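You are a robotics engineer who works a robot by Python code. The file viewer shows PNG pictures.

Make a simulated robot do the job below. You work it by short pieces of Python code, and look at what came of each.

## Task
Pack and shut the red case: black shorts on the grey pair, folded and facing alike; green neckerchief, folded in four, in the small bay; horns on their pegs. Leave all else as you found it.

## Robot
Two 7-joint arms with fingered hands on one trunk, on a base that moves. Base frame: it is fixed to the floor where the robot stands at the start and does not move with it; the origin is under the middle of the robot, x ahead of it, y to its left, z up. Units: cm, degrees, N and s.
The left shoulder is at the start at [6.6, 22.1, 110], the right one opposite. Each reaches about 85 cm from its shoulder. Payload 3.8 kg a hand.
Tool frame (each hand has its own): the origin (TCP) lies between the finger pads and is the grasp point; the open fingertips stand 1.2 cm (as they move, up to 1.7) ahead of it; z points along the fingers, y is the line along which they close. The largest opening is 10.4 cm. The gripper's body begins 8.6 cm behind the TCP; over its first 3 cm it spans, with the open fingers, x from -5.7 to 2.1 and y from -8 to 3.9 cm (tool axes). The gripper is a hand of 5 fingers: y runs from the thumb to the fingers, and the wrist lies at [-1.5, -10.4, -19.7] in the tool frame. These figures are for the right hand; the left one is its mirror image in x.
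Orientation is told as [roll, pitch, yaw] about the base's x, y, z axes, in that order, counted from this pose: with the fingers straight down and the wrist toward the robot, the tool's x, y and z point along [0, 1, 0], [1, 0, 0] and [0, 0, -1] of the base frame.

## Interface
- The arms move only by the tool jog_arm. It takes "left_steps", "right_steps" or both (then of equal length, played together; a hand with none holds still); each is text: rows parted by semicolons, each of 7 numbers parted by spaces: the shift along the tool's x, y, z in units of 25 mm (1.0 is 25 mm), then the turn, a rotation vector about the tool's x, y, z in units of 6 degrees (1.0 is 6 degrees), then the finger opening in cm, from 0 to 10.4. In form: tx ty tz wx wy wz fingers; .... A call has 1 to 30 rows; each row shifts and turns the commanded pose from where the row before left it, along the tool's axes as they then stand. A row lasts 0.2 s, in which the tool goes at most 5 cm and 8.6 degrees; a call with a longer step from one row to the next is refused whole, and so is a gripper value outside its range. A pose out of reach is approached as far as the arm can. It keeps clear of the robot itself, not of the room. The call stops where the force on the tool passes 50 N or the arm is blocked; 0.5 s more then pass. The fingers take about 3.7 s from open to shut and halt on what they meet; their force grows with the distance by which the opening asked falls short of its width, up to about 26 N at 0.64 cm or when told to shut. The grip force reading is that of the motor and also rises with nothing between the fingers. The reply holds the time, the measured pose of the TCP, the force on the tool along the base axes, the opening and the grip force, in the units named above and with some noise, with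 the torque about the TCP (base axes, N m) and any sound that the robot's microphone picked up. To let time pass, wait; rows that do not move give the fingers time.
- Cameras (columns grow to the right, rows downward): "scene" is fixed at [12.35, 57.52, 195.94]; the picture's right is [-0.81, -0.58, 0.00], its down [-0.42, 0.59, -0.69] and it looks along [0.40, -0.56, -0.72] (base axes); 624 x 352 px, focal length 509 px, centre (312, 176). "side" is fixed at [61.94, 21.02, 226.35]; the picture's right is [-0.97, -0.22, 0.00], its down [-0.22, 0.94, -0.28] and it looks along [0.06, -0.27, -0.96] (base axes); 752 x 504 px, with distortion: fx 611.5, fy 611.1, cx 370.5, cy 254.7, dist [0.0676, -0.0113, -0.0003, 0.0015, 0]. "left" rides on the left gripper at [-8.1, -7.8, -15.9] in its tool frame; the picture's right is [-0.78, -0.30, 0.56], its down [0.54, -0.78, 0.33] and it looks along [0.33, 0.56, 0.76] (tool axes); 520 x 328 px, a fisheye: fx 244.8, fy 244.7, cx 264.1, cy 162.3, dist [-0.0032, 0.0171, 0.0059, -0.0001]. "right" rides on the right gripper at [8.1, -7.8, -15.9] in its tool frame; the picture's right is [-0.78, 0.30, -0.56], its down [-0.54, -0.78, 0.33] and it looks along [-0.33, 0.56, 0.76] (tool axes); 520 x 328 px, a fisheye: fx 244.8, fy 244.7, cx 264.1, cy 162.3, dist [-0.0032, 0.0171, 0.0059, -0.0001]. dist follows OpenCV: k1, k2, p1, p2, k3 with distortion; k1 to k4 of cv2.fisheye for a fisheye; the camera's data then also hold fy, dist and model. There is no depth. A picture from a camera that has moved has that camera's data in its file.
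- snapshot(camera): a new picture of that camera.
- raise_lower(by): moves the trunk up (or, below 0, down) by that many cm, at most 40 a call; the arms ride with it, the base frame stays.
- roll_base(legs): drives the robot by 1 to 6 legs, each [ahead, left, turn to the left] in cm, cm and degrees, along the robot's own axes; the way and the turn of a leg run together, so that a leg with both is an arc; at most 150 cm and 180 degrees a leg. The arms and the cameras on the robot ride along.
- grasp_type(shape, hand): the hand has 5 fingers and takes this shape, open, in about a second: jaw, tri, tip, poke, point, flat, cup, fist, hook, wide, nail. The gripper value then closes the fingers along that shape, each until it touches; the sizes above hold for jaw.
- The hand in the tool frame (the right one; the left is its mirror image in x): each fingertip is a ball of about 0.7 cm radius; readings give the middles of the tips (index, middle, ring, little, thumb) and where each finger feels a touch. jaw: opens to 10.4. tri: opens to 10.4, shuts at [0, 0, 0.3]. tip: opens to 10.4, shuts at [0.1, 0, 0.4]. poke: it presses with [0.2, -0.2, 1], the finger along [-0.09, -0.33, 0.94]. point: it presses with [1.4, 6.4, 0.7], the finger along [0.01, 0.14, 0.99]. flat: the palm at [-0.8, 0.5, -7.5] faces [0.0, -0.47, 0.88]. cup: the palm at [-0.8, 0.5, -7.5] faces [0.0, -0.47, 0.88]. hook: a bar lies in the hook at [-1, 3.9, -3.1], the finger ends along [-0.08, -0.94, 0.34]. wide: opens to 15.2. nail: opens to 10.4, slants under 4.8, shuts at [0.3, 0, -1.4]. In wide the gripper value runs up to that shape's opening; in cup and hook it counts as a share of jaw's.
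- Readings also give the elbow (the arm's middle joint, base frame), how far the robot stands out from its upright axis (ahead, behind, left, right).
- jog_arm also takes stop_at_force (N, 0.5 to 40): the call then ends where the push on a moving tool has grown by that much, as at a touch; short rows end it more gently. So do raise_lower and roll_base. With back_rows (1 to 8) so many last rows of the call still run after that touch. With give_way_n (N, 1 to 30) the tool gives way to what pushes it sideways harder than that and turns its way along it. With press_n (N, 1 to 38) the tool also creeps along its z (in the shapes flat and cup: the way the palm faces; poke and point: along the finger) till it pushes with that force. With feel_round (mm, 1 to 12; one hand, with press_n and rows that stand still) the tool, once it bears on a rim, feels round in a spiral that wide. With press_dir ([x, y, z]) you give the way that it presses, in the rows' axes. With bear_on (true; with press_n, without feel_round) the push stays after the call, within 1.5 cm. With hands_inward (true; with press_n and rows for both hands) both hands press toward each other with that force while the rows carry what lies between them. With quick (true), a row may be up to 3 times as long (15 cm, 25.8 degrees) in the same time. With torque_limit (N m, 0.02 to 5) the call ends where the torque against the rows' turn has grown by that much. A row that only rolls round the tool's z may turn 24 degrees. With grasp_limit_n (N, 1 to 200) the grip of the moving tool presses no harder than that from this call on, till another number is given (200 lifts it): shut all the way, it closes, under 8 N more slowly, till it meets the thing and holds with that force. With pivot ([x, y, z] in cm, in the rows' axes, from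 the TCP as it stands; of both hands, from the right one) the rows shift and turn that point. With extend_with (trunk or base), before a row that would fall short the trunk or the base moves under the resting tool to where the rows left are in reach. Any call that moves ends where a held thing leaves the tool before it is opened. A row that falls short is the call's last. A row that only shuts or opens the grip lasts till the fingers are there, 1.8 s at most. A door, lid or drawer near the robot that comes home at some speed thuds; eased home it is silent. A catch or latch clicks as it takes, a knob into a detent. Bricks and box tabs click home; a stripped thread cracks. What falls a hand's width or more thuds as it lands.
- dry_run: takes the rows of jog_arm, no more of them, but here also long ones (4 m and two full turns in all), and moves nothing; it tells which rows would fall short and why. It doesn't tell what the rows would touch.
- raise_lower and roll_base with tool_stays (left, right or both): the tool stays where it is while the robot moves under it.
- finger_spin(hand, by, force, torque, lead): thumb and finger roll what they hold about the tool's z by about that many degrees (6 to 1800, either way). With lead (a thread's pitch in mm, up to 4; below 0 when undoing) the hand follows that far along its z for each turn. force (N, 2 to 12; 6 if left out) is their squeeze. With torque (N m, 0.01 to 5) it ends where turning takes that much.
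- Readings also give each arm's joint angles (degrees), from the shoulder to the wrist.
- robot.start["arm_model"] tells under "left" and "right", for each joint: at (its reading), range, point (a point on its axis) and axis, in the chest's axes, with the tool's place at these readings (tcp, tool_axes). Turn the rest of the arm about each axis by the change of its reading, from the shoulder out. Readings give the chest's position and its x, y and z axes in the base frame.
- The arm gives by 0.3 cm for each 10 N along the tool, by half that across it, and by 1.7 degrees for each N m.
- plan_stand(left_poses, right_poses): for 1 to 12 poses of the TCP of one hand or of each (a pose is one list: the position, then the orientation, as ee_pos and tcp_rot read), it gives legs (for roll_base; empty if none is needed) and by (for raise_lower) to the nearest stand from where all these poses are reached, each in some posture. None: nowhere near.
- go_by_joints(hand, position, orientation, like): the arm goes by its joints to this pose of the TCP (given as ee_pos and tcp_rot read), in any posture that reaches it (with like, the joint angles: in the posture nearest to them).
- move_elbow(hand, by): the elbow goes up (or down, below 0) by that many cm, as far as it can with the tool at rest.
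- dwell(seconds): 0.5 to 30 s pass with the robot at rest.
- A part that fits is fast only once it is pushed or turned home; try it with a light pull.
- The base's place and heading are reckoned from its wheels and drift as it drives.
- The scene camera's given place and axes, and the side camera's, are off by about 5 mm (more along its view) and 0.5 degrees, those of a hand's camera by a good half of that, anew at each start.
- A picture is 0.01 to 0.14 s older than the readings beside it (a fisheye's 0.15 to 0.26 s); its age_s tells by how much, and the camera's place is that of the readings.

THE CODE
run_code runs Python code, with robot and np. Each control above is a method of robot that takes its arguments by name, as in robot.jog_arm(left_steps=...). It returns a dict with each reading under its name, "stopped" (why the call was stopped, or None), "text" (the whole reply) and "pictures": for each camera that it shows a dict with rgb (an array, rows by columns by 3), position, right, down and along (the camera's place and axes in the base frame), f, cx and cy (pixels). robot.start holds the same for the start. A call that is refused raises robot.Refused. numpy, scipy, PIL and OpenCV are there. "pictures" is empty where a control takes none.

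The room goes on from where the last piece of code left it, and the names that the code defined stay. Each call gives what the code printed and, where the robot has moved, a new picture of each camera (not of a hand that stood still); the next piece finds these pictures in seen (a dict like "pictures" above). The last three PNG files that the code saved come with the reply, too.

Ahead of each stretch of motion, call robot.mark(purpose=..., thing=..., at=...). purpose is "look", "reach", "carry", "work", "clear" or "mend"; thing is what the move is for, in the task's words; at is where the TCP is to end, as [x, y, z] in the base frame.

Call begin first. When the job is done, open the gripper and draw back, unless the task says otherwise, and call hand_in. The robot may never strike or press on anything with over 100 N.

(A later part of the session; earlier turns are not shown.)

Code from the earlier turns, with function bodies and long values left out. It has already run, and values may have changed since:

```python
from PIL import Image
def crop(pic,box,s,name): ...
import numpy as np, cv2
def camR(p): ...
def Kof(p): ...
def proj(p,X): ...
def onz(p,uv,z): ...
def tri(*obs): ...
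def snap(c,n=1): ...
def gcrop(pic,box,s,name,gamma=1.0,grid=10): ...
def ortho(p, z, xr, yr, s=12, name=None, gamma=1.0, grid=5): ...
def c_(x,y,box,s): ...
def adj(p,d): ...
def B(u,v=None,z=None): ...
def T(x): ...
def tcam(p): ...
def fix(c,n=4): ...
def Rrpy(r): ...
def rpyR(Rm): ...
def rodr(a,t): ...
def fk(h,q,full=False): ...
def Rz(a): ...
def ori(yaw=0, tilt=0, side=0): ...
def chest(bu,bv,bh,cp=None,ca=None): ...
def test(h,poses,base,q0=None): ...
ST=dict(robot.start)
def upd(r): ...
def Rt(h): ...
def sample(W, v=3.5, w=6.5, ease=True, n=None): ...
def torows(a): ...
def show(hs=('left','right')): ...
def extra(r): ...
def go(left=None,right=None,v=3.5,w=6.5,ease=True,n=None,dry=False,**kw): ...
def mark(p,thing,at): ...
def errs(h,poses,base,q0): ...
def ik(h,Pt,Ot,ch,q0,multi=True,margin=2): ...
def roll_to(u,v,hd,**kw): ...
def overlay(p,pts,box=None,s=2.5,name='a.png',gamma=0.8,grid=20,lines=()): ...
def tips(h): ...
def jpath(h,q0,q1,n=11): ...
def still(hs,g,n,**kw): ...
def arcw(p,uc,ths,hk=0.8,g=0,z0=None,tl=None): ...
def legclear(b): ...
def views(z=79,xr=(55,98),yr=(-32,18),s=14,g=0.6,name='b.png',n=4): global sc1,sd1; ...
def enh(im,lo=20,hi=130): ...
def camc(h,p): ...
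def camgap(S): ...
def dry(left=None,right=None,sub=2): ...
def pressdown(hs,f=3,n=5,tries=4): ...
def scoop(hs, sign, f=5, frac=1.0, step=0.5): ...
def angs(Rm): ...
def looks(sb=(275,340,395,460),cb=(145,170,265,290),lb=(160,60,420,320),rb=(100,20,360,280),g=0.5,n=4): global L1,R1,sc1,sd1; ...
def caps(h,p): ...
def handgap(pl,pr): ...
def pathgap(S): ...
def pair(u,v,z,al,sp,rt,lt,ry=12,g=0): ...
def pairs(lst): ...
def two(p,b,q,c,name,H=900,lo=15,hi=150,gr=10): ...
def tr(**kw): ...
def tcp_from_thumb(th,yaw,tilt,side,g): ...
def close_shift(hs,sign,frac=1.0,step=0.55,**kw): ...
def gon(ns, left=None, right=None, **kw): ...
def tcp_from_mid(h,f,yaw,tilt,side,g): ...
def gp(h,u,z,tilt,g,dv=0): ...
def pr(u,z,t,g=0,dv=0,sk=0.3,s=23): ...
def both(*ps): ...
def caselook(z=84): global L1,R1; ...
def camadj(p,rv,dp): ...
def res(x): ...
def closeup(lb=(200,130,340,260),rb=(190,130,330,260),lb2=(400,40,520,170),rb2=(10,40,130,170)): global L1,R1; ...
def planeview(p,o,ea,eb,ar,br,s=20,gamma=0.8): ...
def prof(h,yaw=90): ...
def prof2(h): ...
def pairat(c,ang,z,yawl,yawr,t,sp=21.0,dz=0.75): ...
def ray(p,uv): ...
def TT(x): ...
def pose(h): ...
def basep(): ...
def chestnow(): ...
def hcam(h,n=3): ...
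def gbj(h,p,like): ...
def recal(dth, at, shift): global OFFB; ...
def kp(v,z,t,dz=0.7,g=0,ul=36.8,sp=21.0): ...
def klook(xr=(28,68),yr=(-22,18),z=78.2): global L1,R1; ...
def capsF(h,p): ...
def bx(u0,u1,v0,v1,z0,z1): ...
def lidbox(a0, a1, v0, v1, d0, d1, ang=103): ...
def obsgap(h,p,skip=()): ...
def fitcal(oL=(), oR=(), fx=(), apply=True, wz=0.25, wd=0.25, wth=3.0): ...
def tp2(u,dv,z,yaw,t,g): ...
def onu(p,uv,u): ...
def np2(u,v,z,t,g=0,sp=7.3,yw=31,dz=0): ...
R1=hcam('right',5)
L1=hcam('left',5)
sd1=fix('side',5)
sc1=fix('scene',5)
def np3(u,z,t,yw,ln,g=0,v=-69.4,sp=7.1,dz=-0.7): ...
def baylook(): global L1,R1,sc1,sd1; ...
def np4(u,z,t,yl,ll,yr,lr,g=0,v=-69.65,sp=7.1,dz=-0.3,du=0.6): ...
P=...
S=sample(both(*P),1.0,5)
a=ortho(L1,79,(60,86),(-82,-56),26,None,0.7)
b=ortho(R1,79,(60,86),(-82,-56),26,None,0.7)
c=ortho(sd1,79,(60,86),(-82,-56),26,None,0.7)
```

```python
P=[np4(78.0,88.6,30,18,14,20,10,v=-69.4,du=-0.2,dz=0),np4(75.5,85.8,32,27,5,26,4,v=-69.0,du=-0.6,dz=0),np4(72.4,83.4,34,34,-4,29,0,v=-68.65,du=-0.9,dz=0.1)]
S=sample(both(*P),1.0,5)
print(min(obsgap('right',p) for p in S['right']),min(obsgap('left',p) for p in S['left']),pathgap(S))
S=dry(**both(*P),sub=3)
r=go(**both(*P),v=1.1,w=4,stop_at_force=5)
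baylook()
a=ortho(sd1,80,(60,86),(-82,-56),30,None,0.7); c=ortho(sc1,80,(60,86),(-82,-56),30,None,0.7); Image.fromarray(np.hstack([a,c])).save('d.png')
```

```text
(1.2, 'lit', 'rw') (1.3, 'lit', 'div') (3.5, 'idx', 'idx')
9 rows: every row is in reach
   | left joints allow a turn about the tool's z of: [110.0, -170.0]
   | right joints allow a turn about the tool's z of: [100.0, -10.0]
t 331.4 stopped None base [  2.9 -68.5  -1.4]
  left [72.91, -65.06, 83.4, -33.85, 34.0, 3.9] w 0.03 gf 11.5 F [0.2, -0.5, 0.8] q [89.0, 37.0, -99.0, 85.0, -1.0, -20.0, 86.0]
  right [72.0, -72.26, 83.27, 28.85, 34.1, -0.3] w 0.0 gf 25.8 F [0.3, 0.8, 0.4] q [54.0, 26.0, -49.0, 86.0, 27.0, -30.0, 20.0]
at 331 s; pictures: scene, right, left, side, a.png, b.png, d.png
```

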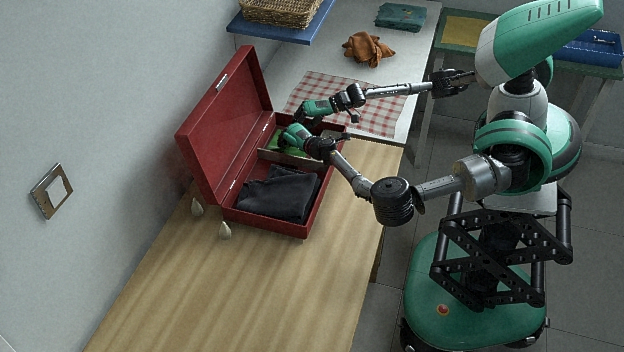

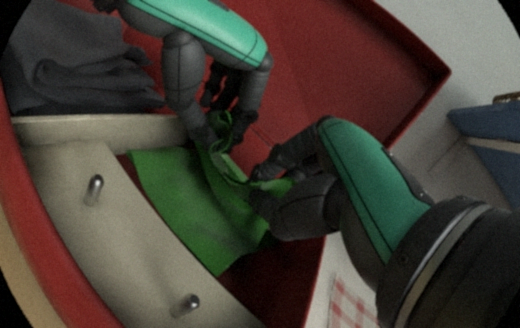

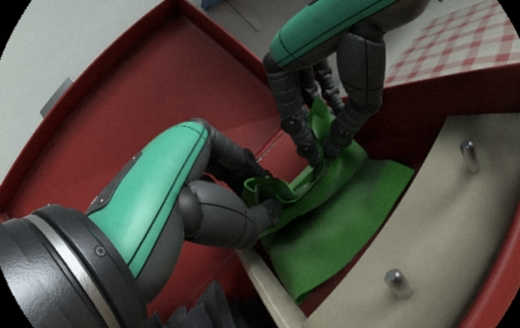

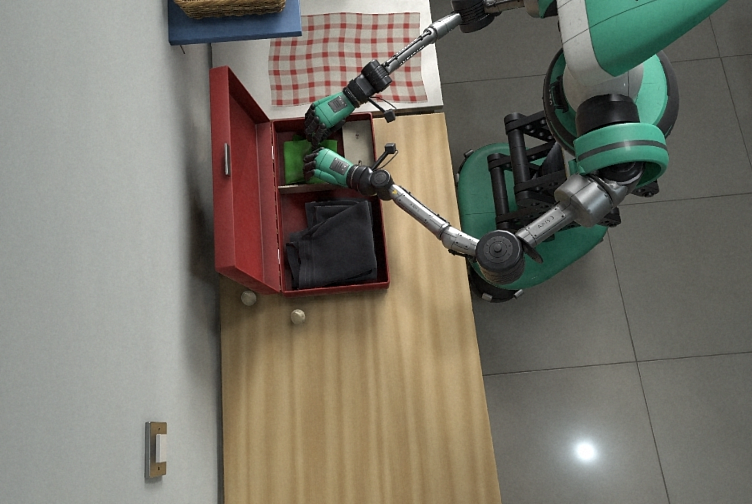

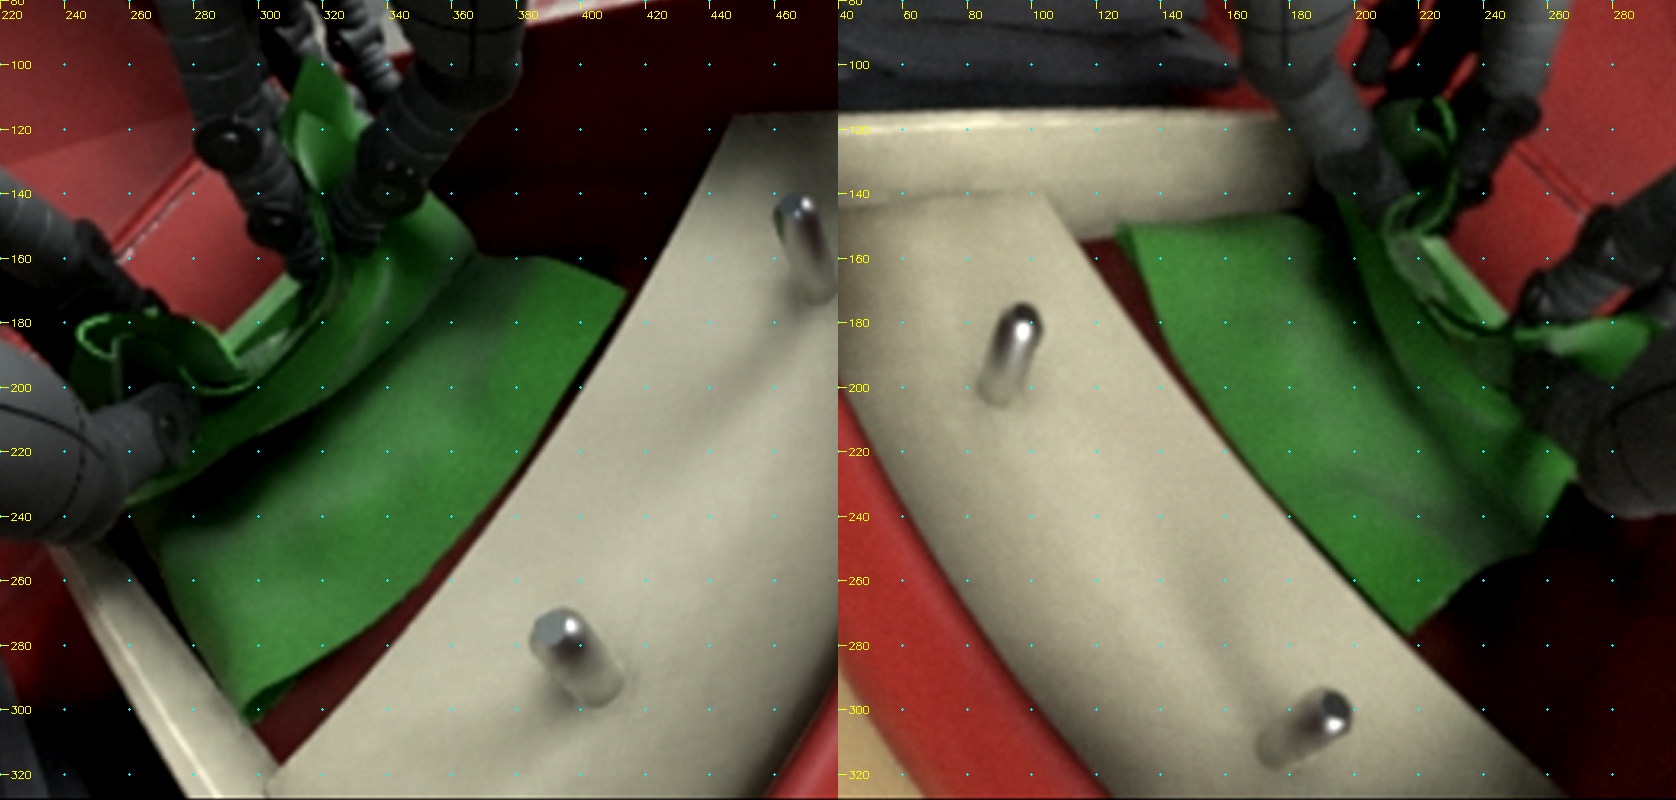

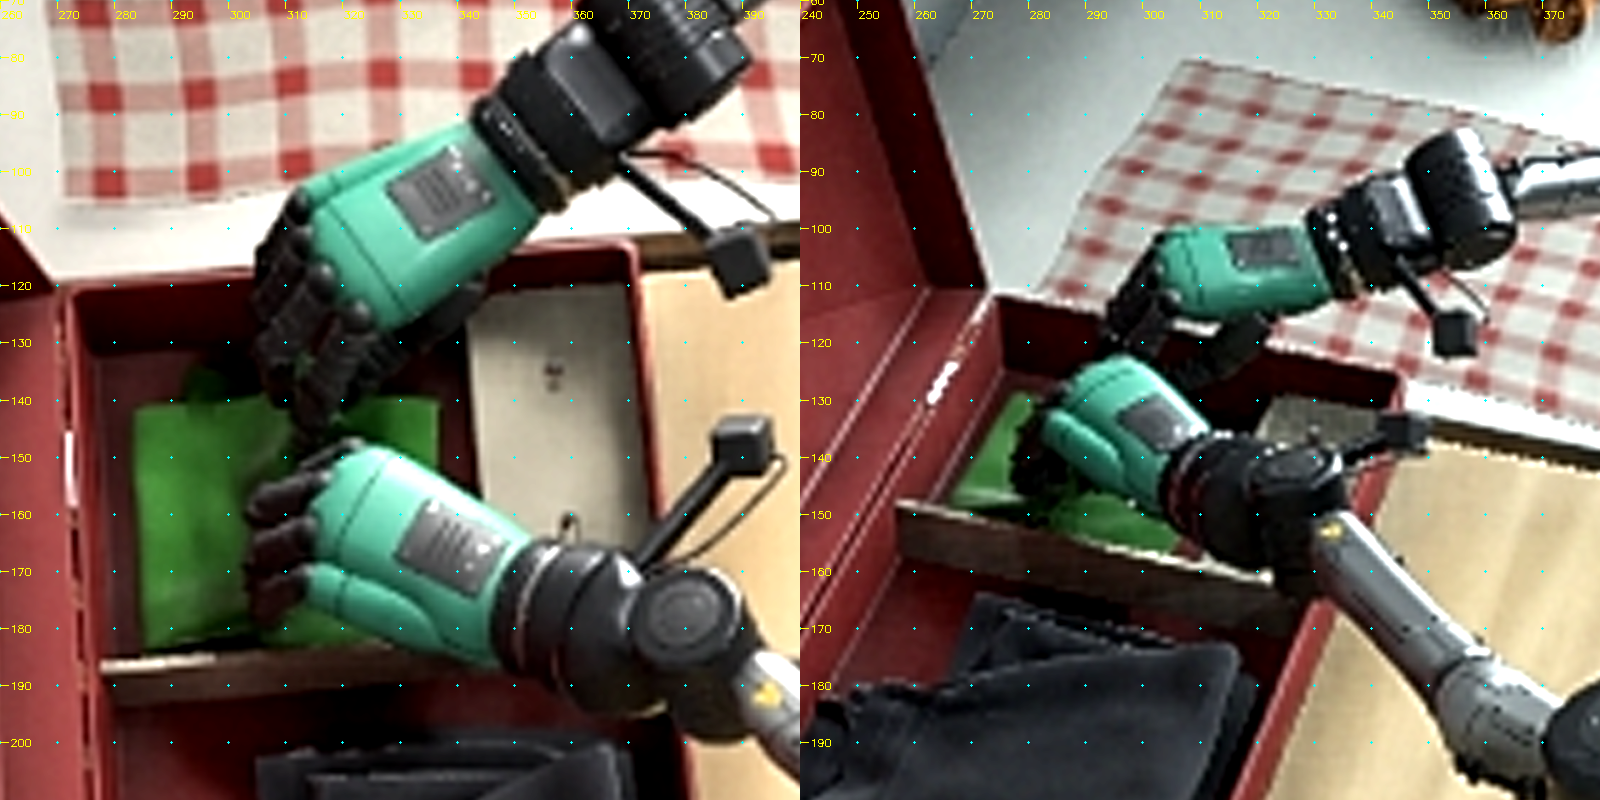

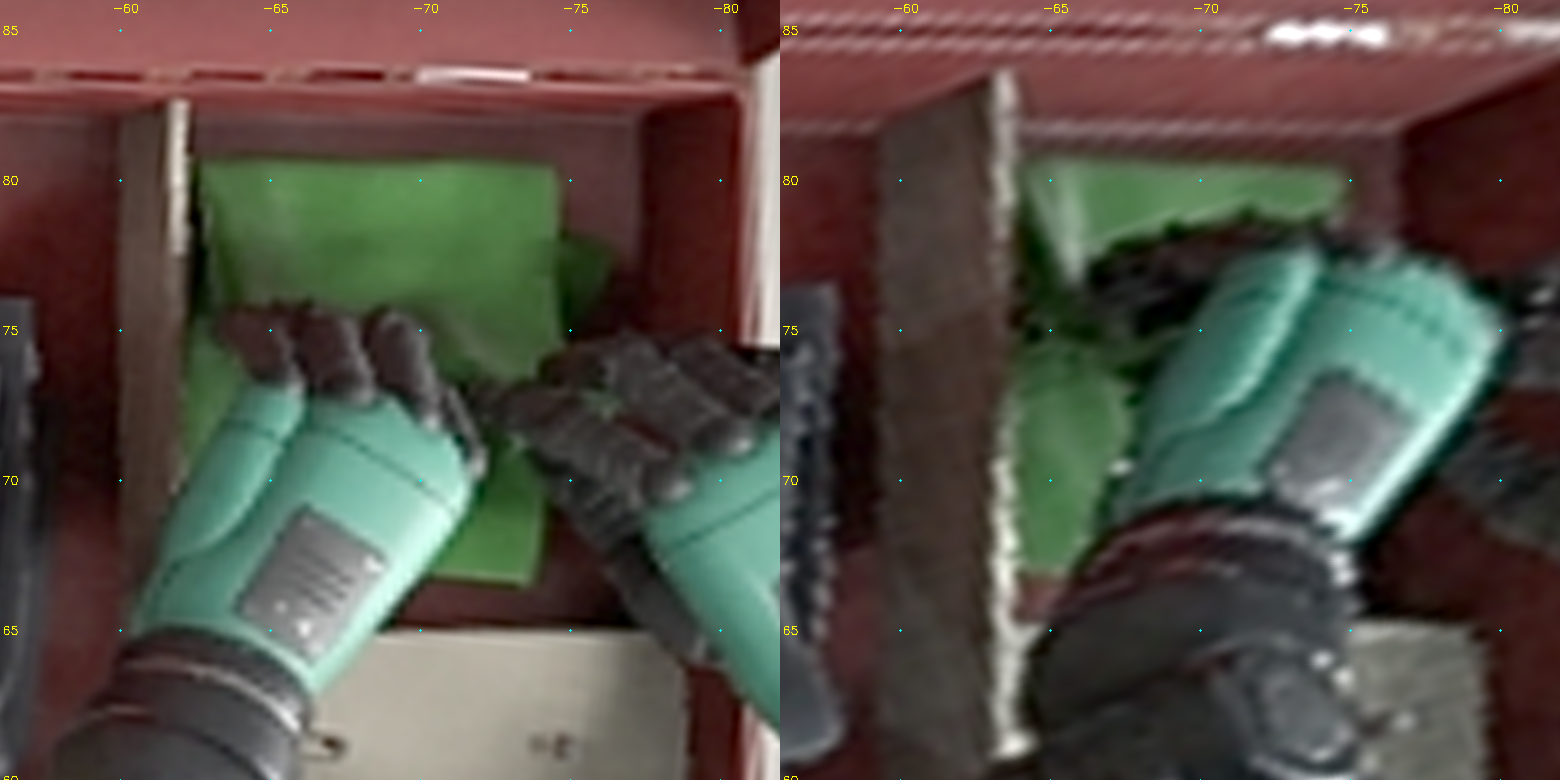

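```python
print('pegL top',tr(L=(393,274),R=(98,179)),'base',tr(L=(405,293),R=(89,200)))
print('pegR top',tr(L=(468,144),R=(194,299)),'base',tr(L=(474,168),R=(175,312)))
print('shelf corners',tr(L=(304,318),R=(104,141)),onz(L1,(447,116),80.9))
PEGPIC=(L1,R1)
P=[([71.9,-64.9,83.2,-34,35,4,0],[70.1,-71.9,83.1,29,35,0,0])]
print(obsgap('left',P[0][0]),obsgap('right',P[0][1]),handgap(np.array(P[0][0]),np.array(P[0][1])))
r=go(**both(*P),v=0.6,w=4,stop_at_force=5)
baylook()
a=ortho(sd1,80,(60,86),(-82,-56),30,None,0.7); c=ortho(sc1,80,(60,86),(-82,-56),30,None,0.7); Image.fromarray(np.hstack([a,c])).save('d.png')
```

```text
pegL top (array([ 61.08, -66.04,  82.75]), [0.15, 0.15]) base (array([ 61.12, -65.9 ,  80.8 ]), [0.17, 0.17])
pegR top (array([ 61.05, -73.51,  82.77]), [0.16, 0.16]) base (array([ 61.06, -73.48,  80.91]), [0.07, 0.07])
shelf corners (array([ 64.93, -61.52,  80.74]), [0.11, 0.11]) [ 64.66663709 -78.00238267  80.9       ]
(1.0, 'lit', 'div') (1.4, 'lit', 'rw') (3.6, 'idx', 'idx')
   | left joints allow a turn about the tool's z of: [310.0, -180.0]
   | right joints allow a turn about the tool's z of: [80.0, -20.0]
t 332.8 stopped None base [  2.9 -68.5  -1.4]
  left [71.86, -64.87, 83.28, -34.65, 35.0, 4.3] w 0.03 gf 12.0 F [-0.3, -1.1, 0.8] q [87.0, 39.0, -97.0, 88.0, -4.0, -20.0, 86.0]
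  right [70.13, -71.94, 83.13, 29.15, 35.2, 0.1] w 0.0 gf 26.3 F [0.8, 1.0, 0.5] q [50.0, 27.0, -47.0, 90.0, 24.0, -30.0, 22.0]
at 333 s; pictures: scene, right, left, side, a.png, b.png, d.png
```

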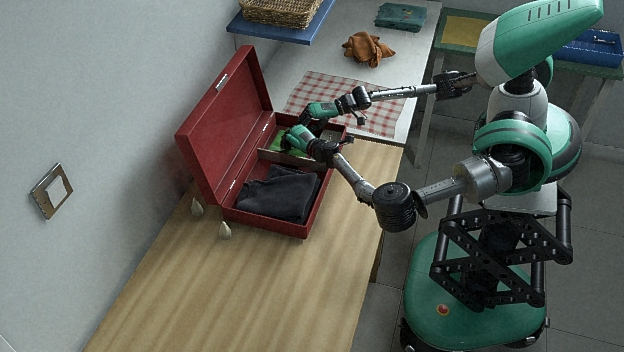

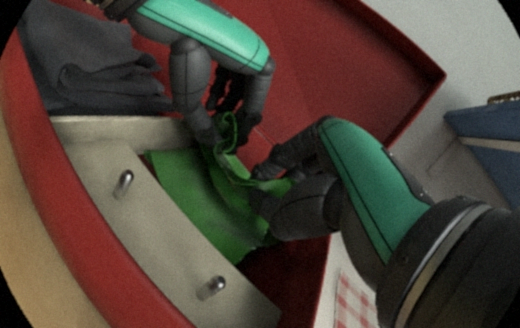

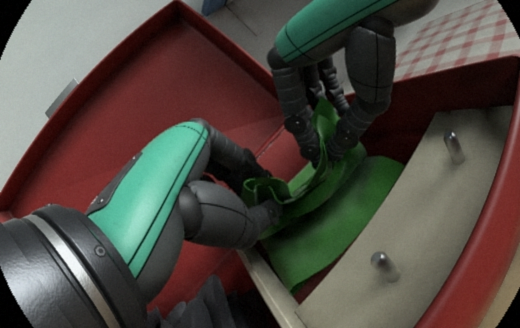

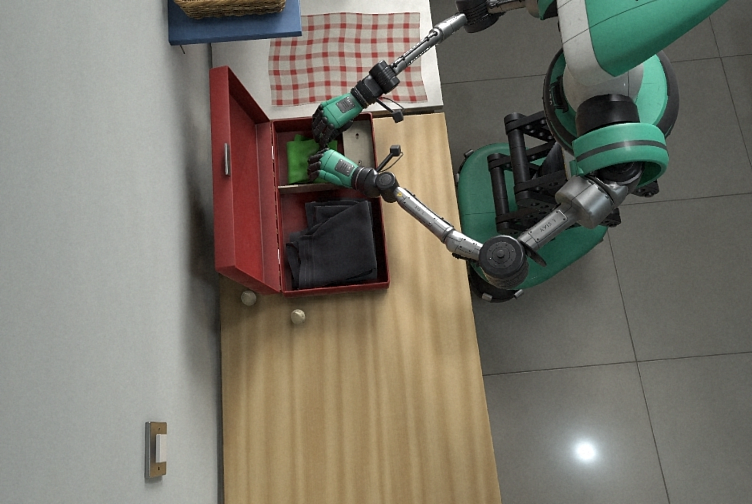

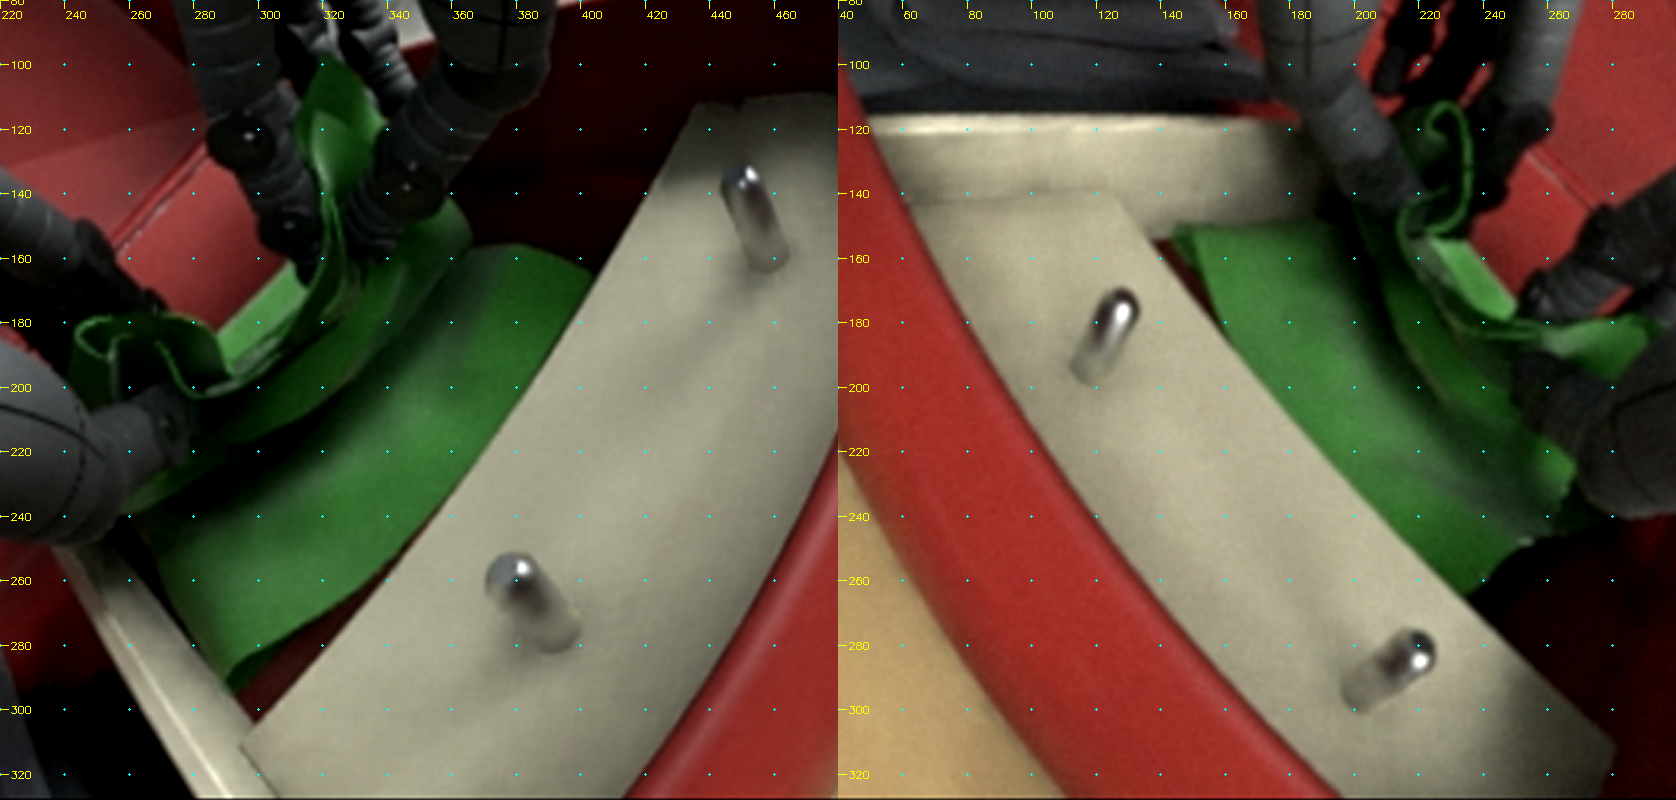

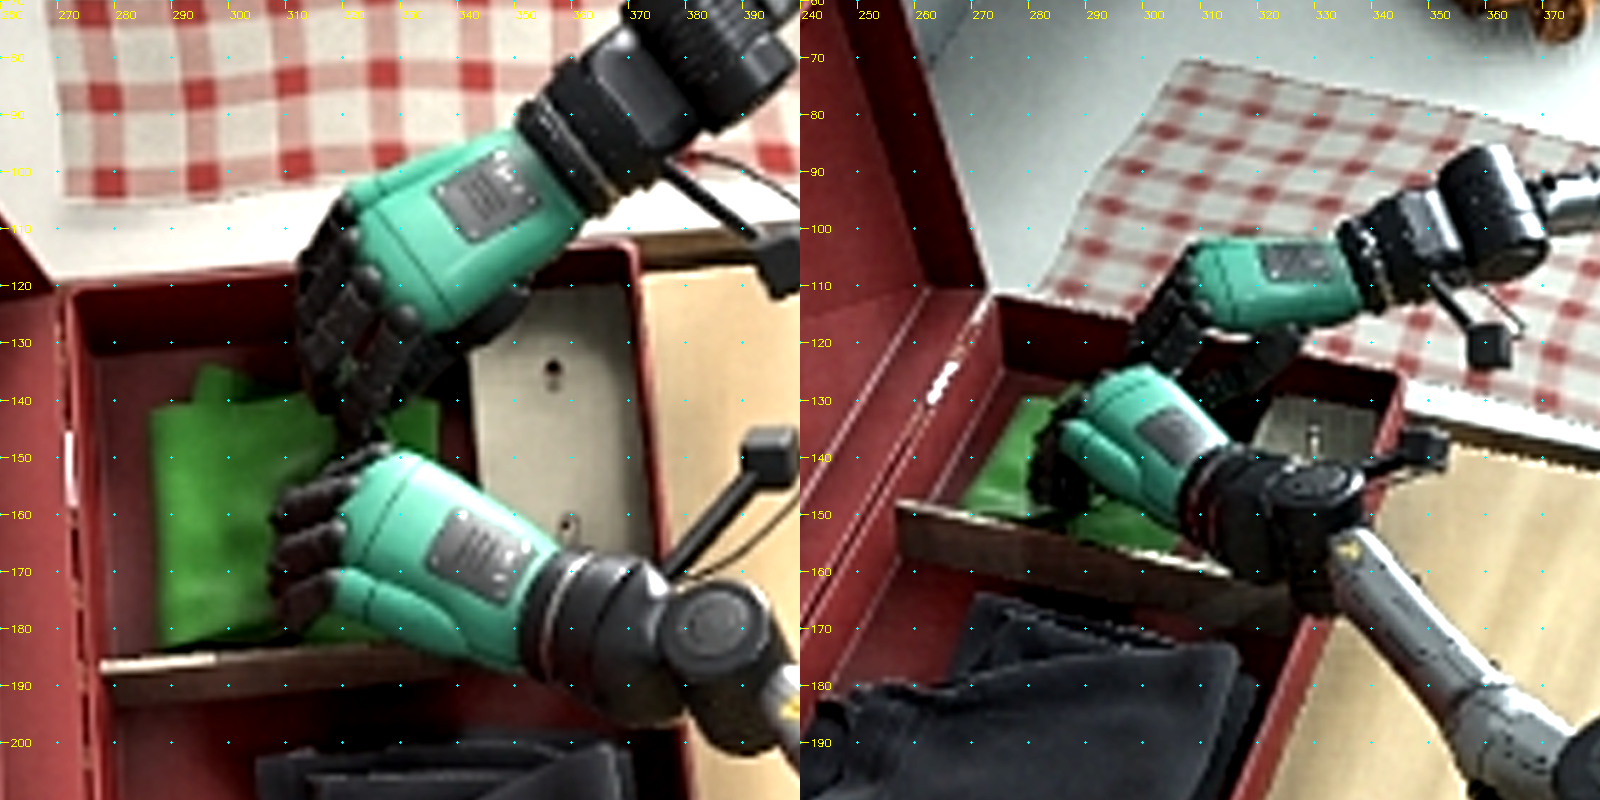

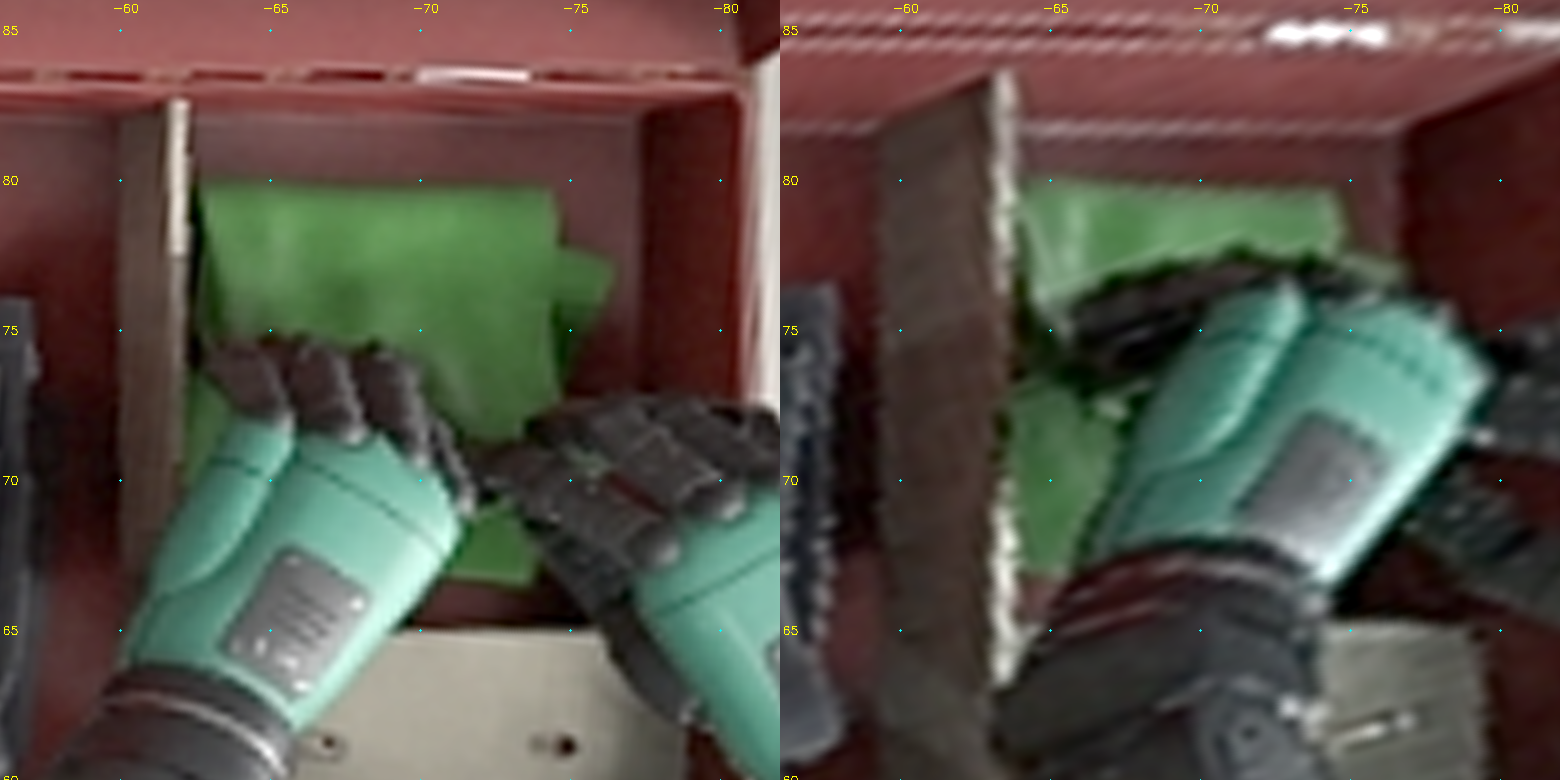

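```python
mark('clear','green neckerchief',(62,-68.5,92))
Lw=[[71.2,-64.8,83.6,-33,33,4,2.8],[67.8,-64.2,84.8,-30,29,2,3.4],[63.5,-62.5,92,-25,22,0,4]]
Rw=[[69.6,-72.0,83.6,28,33,0,2.8],[66.4,-72.6,85.2,26,28,0,3.4],[62.5,-74.5,92,24,22,0,4]]
S=sample(dict(left=Lw,right=Rw),0.6,3)
print(min(obsgap('right',p) for p in S['right']),min(obsgap('left',p) for p in S['left']),pathgap(S))
r=gon([6,4,4],left=Lw,right=Rw)
baylook()
a=ortho(sd1,80,(60,86),(-82,-56),30,None,0.7); c=ortho(sc1,80,(60,86),(-82,-56),30,None,0.7); Image.fromarray(np.hstack([a,c])).save('d.png')
```

```text
(1.3, 'lit', 'rw') (0.9, 'th', 'div') (2.6, 'idx', 'idx')
   | left joints allow a turn about the tool's z of: [20.0, -140.0]
   | right joints allow a turn about the tool's z of: [80.0, -190.0]
t 336.2 stopped None base [  2.9 -68.5  -1.4]
  left [63.45, -62.57, 91.89, -24.65, 22.1, -0.2] w 4.02 gf 0.0 F [0.5, 0.0, 0.7] q [112.0, 49.0, -108.0, 113.0, 36.0, -40.0, 72.0]
  right [62.42, -74.47, 92.03, 24.35, 21.8, -0.3] w 3.96 gf 0.1 F [-0.2, -0.2, 0.1] q [56.0, 33.0, -42.0, 113.0, 31.0, -65.0, 29.0]
at 336 s; pictures: scene, right, left, side, a.png, b.png, d.png
```

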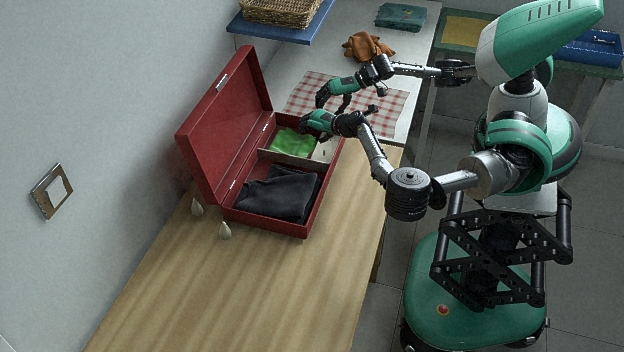

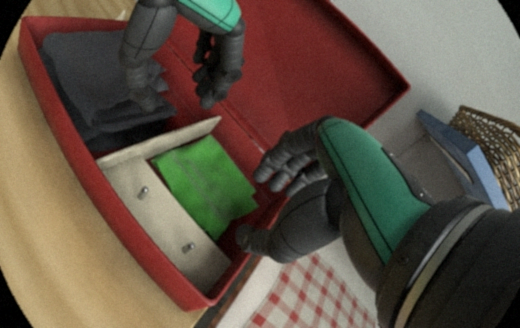

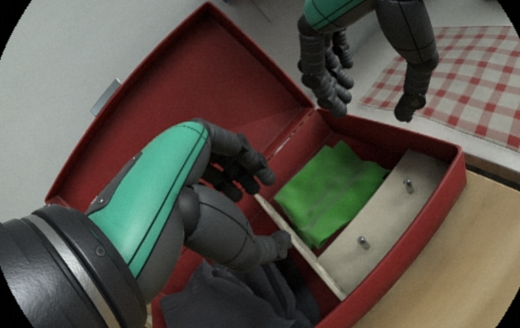

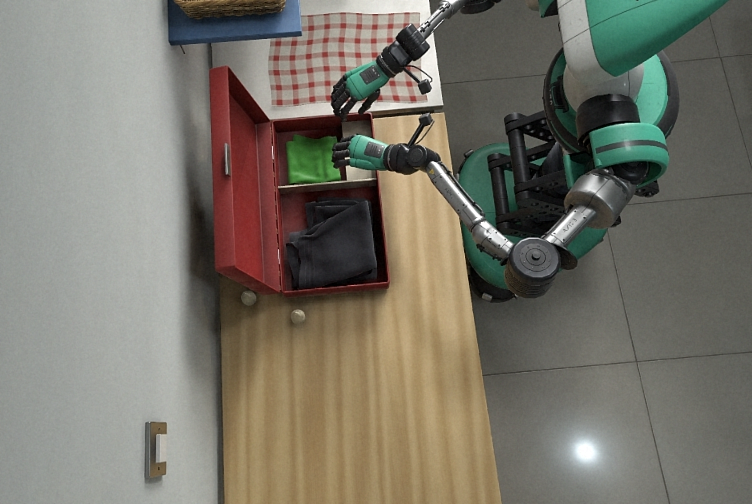

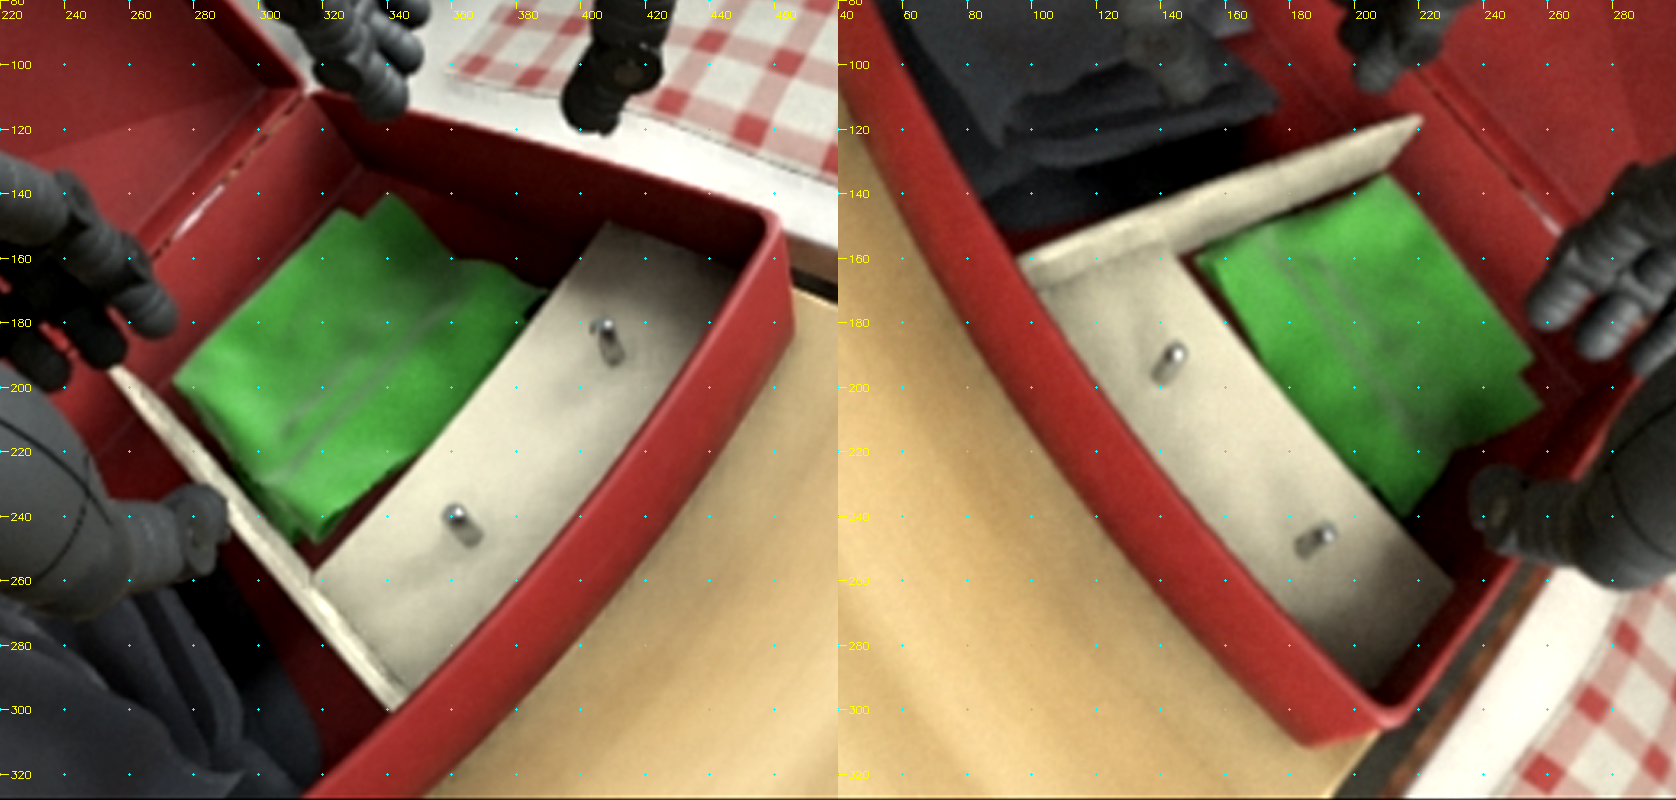

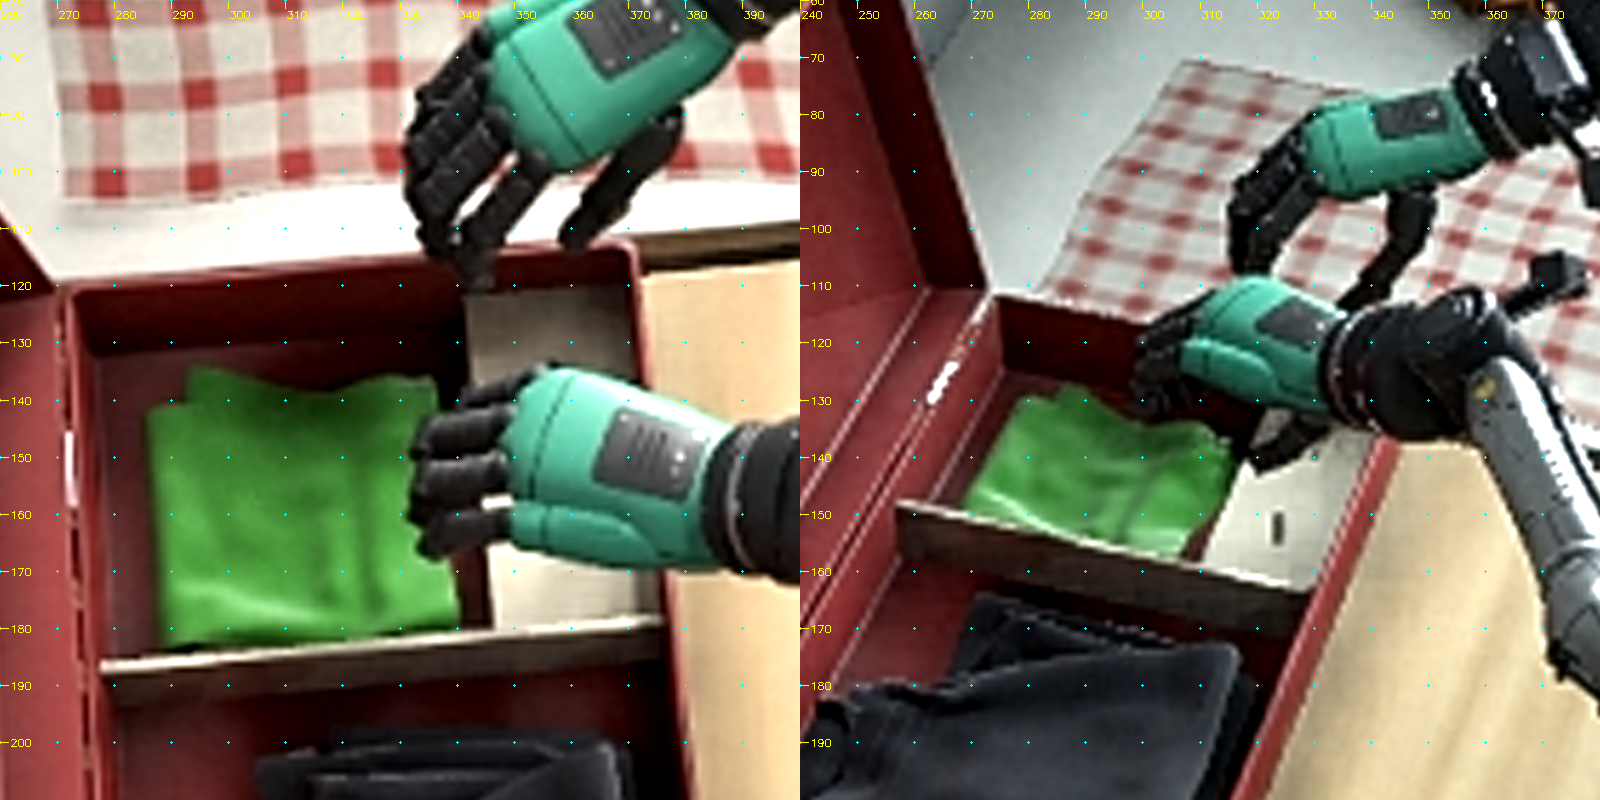

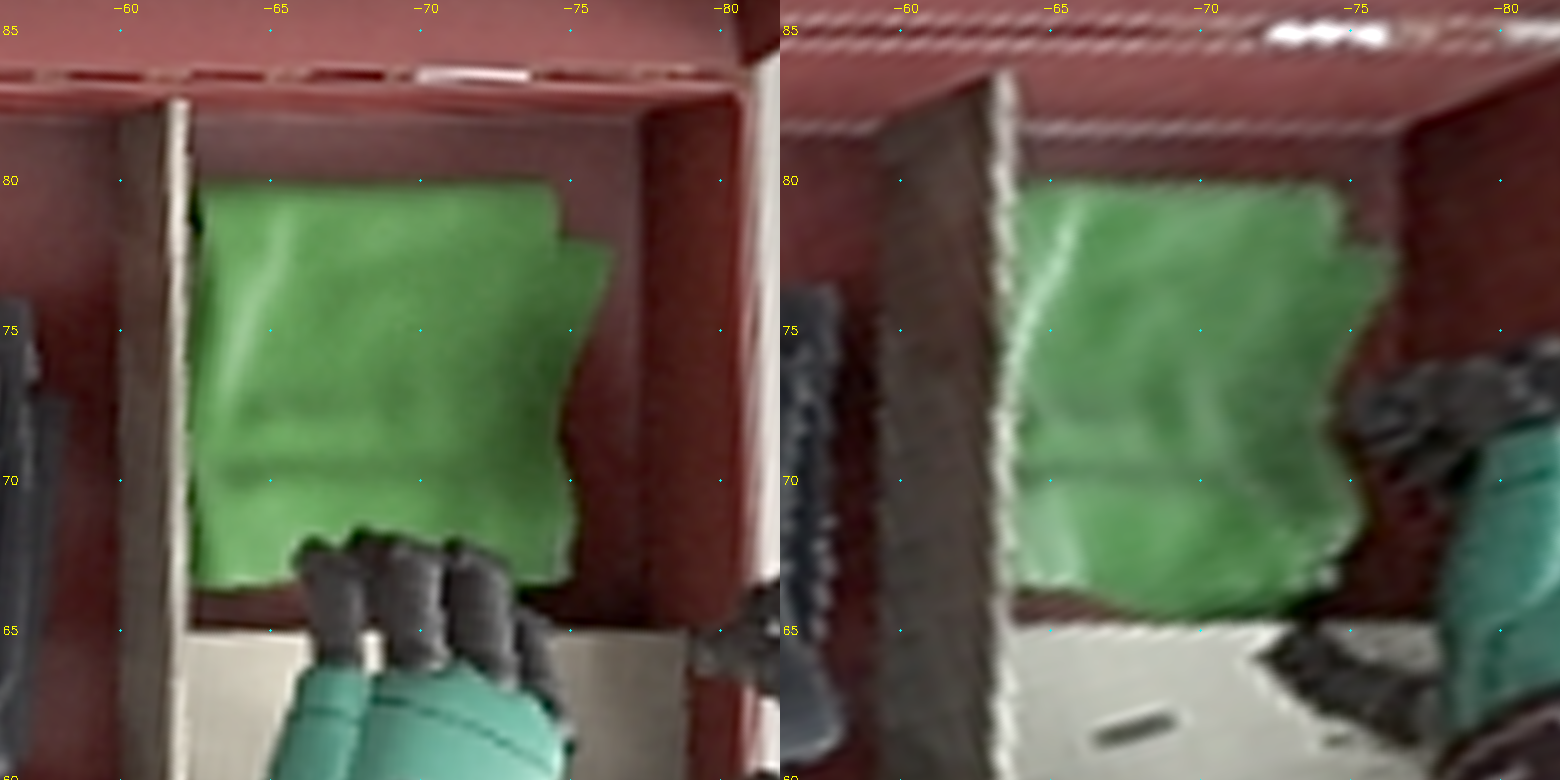

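```python
PEG={'L':np.array([61.1,-66.0,80.85]),'R':np.array([61.05,-73.5,80.85])}
for yw in (-50,-60,-70,-80):
    for t,ln in ((0,0),(0,-6),(8,0),(8,-6)):
        print(yw,t,ln,'horn2',obsgap('left',[91.5,-33.8,79.6,yw,t,ln,5.5],('table',)),'pegR',obsgap('left',[61.05,-73.5,82.6,yw,t,ln,4.6],('pegR','shelf')),'pegL',obsgap('left',[61.1,-66,82.6,yw,t,ln,4.6],('pegL','shelf')))
P=[[79.8,-28.1,79.6,-60,0,0],[79.8,-28.1,92,-60,0,0],[61,-73.5,90,-65,0,0],[61,-73.5,82.6,-65,0,0],[91.5,-26,88,-65,0,0],[91.5,-33.8,79.6,-65,0,0],[61,-66,82.6,-65,0,0]]
for b in [(14,-27,-45),(13,-32,-45),(14,-36,-40),(12,-30,-55)]:
    print(b,round(legclear(b)),errs('left',P,b,np.array(ST['left_joint angles'])))
sd1=fix('side',8); sc1=fix('scene',8)
two(sd1,(230,275,320,335),sc1,(180,185,250,250),'a.png',H=650,lo=10,hi=220,gr=10)
```

```text
-50 0 0 horn2 (-0.6, 'palm', 'lidL') pegR (0.1, 'th', 'front') pegL (0.2, 'th', 'front')
-50 0 -6 horn2 (0.5, 'lit', 'wall') pegR (0.3, 'th', 'front') pegL (0.3, 'th', 'front')
-50 8 0 horn2 (-0.3, 'palm', 'lidT') pegR (-0.1, 'th', 'front') pegL (-0.1, 'th', 'front')
-50 8 -6 horn2 (0.7, 'palm', 'lidT') pegR (0.1, 'th', 'front') pegL (0.1, 'th', 'front')
-60 0 0 horn2 (-0.2, 'palm', 'lidT') pegR (0.2, 'idx', 'rw') pegL (0.7, 'th', 'front')
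-60 0 -6 horn2 (0.6, 'lit', 'wall') pegR (0.3, 'idx', 'rw') pegL (0.8, 'th', 'front')
-60 8 0 horn2 (0.1, 'palm', 'lidT') pegR (0.4, 'idx', 'rw') pegL (0.5, 'th', 'front')
-60 8 -6 horn2 (1.0, 'lit', 'wall') pegR (0.5, 'idx', 'rw') pegL (0.7, 'th', 'div')
-70 0 0 horn2 (0.1, 'palm', 'lidT') pegR (0.1, 'idx', 'rw') pegL (0.7, 'th', 'div')
-70 0 -6 horn2 (0.9, 'lit', 'wall') pegR (0.2, 'idx', 'rw') pegL (0.7, 'th', 'div')
-70 8 0 horn2 (0.4, 'palm', 'lidT') pegR (0.3, 'idx', 'rw') pegL (0.5, 'th', 'div')
-70 8 -6 horn2 (1.2, 'lit', 'wall') pegR (0.4, 'idx', 'rw') pegL (0.4, 'th', 'div')
-80 0 0 horn2 (0.3, 'palm', 'lidL') pegR (0.0, 'idx', 'rw') pegL (0.6, 'th', 'div')
-80 0 -6 horn2 (1.1, 'wr', 'wall') pegR (0.1, 'idx', 'rw') pegL (0.6, 'th', 'div')
-80 8 0 horn2 (0.6, 'palm', 'lidL') pegR (0.3, 'idx', 'rw') pegL (0.4, 'th', 'div')
-80 8 -6 horn2 (1.4, 'knu', 'wall') pegR (0.3, 'idx', 'rw') pegL (0.3, 'th', 'div')
(14, -27, -45) 26 0.0(e103,w-33) 0.0(e107,w-51) 0.0(e73,w-66) 0.0(e71,w-61) 0.0(e70,w-67) 0.0(e64,w-59) 0.0(e92,w-64)
(13, -32, -45) 23 0.0(e101,w-33) 0.0(e104,w-53) 0.0(e86,w-61) 0.0(e84,w-61) 0.0(e65,w-68) 0.0(e62,w-61) 0.0(e102,w-64)
(14, -36, -40) 18 0.0(e100,w-35) 0.0(e104,w-54) 0.0(e92,w-66) 0.0(e90,w-63) 0.0(e64,w-75) 0.0(e62,w-63) 0.0(e106,w-64)
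(12, -30, -55) 27 0.0(e102,w-36) 0.0(e105,w-54) 0.0(e91,w-62) 0.0(e90,w-61) 0.0(e67,w-54) 0.0(e64,w-48) 0.0(e106,w-64)
at 336 s; pictures: a.png
```

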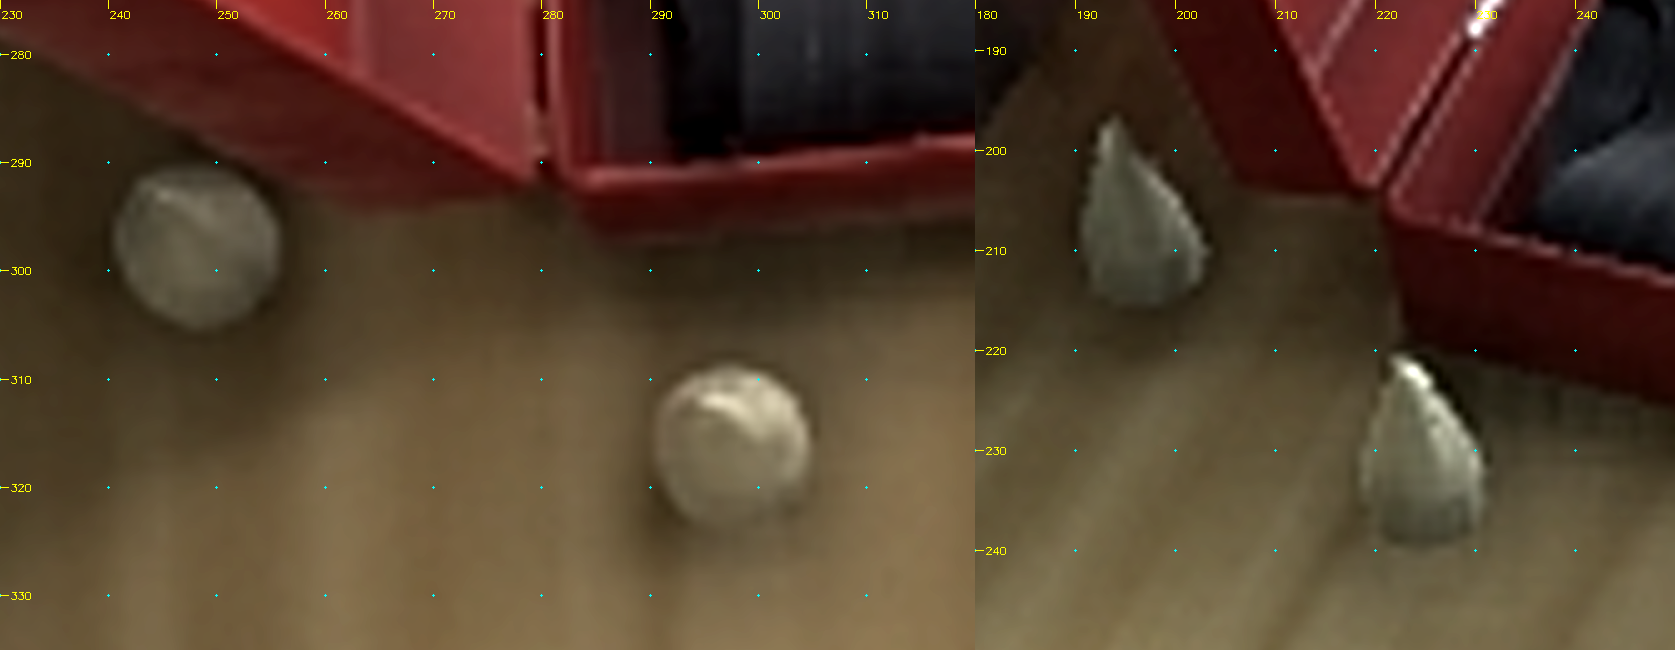

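```python
import inspect
print(basep()); print(pose('left'), pose('right'))
from PIL import Image
s=robot.snapshot(camera='side'); c=robot.snapshot(camera='scene')
Image.fromarray(s['pictures']['side']['rgb']).resize((1504,1008),Image.LANCZOS).save('side.png')
Image.fromarray(c['pictures']['scene']['rgb']).resize((1248,704),Image.LANCZOS).save('scene.png')
```

```text
[  2.90563447 -68.50600785  -1.44872793]
[ 63.45400722 -62.57237057  91.89       -24.64872793  22.1
  -0.2       ] [ 62.41867812 -74.4684431   92.03        24.35127207  21.8
  -0.3       ]
at 336 s; pictures: side.png, scene.png
```

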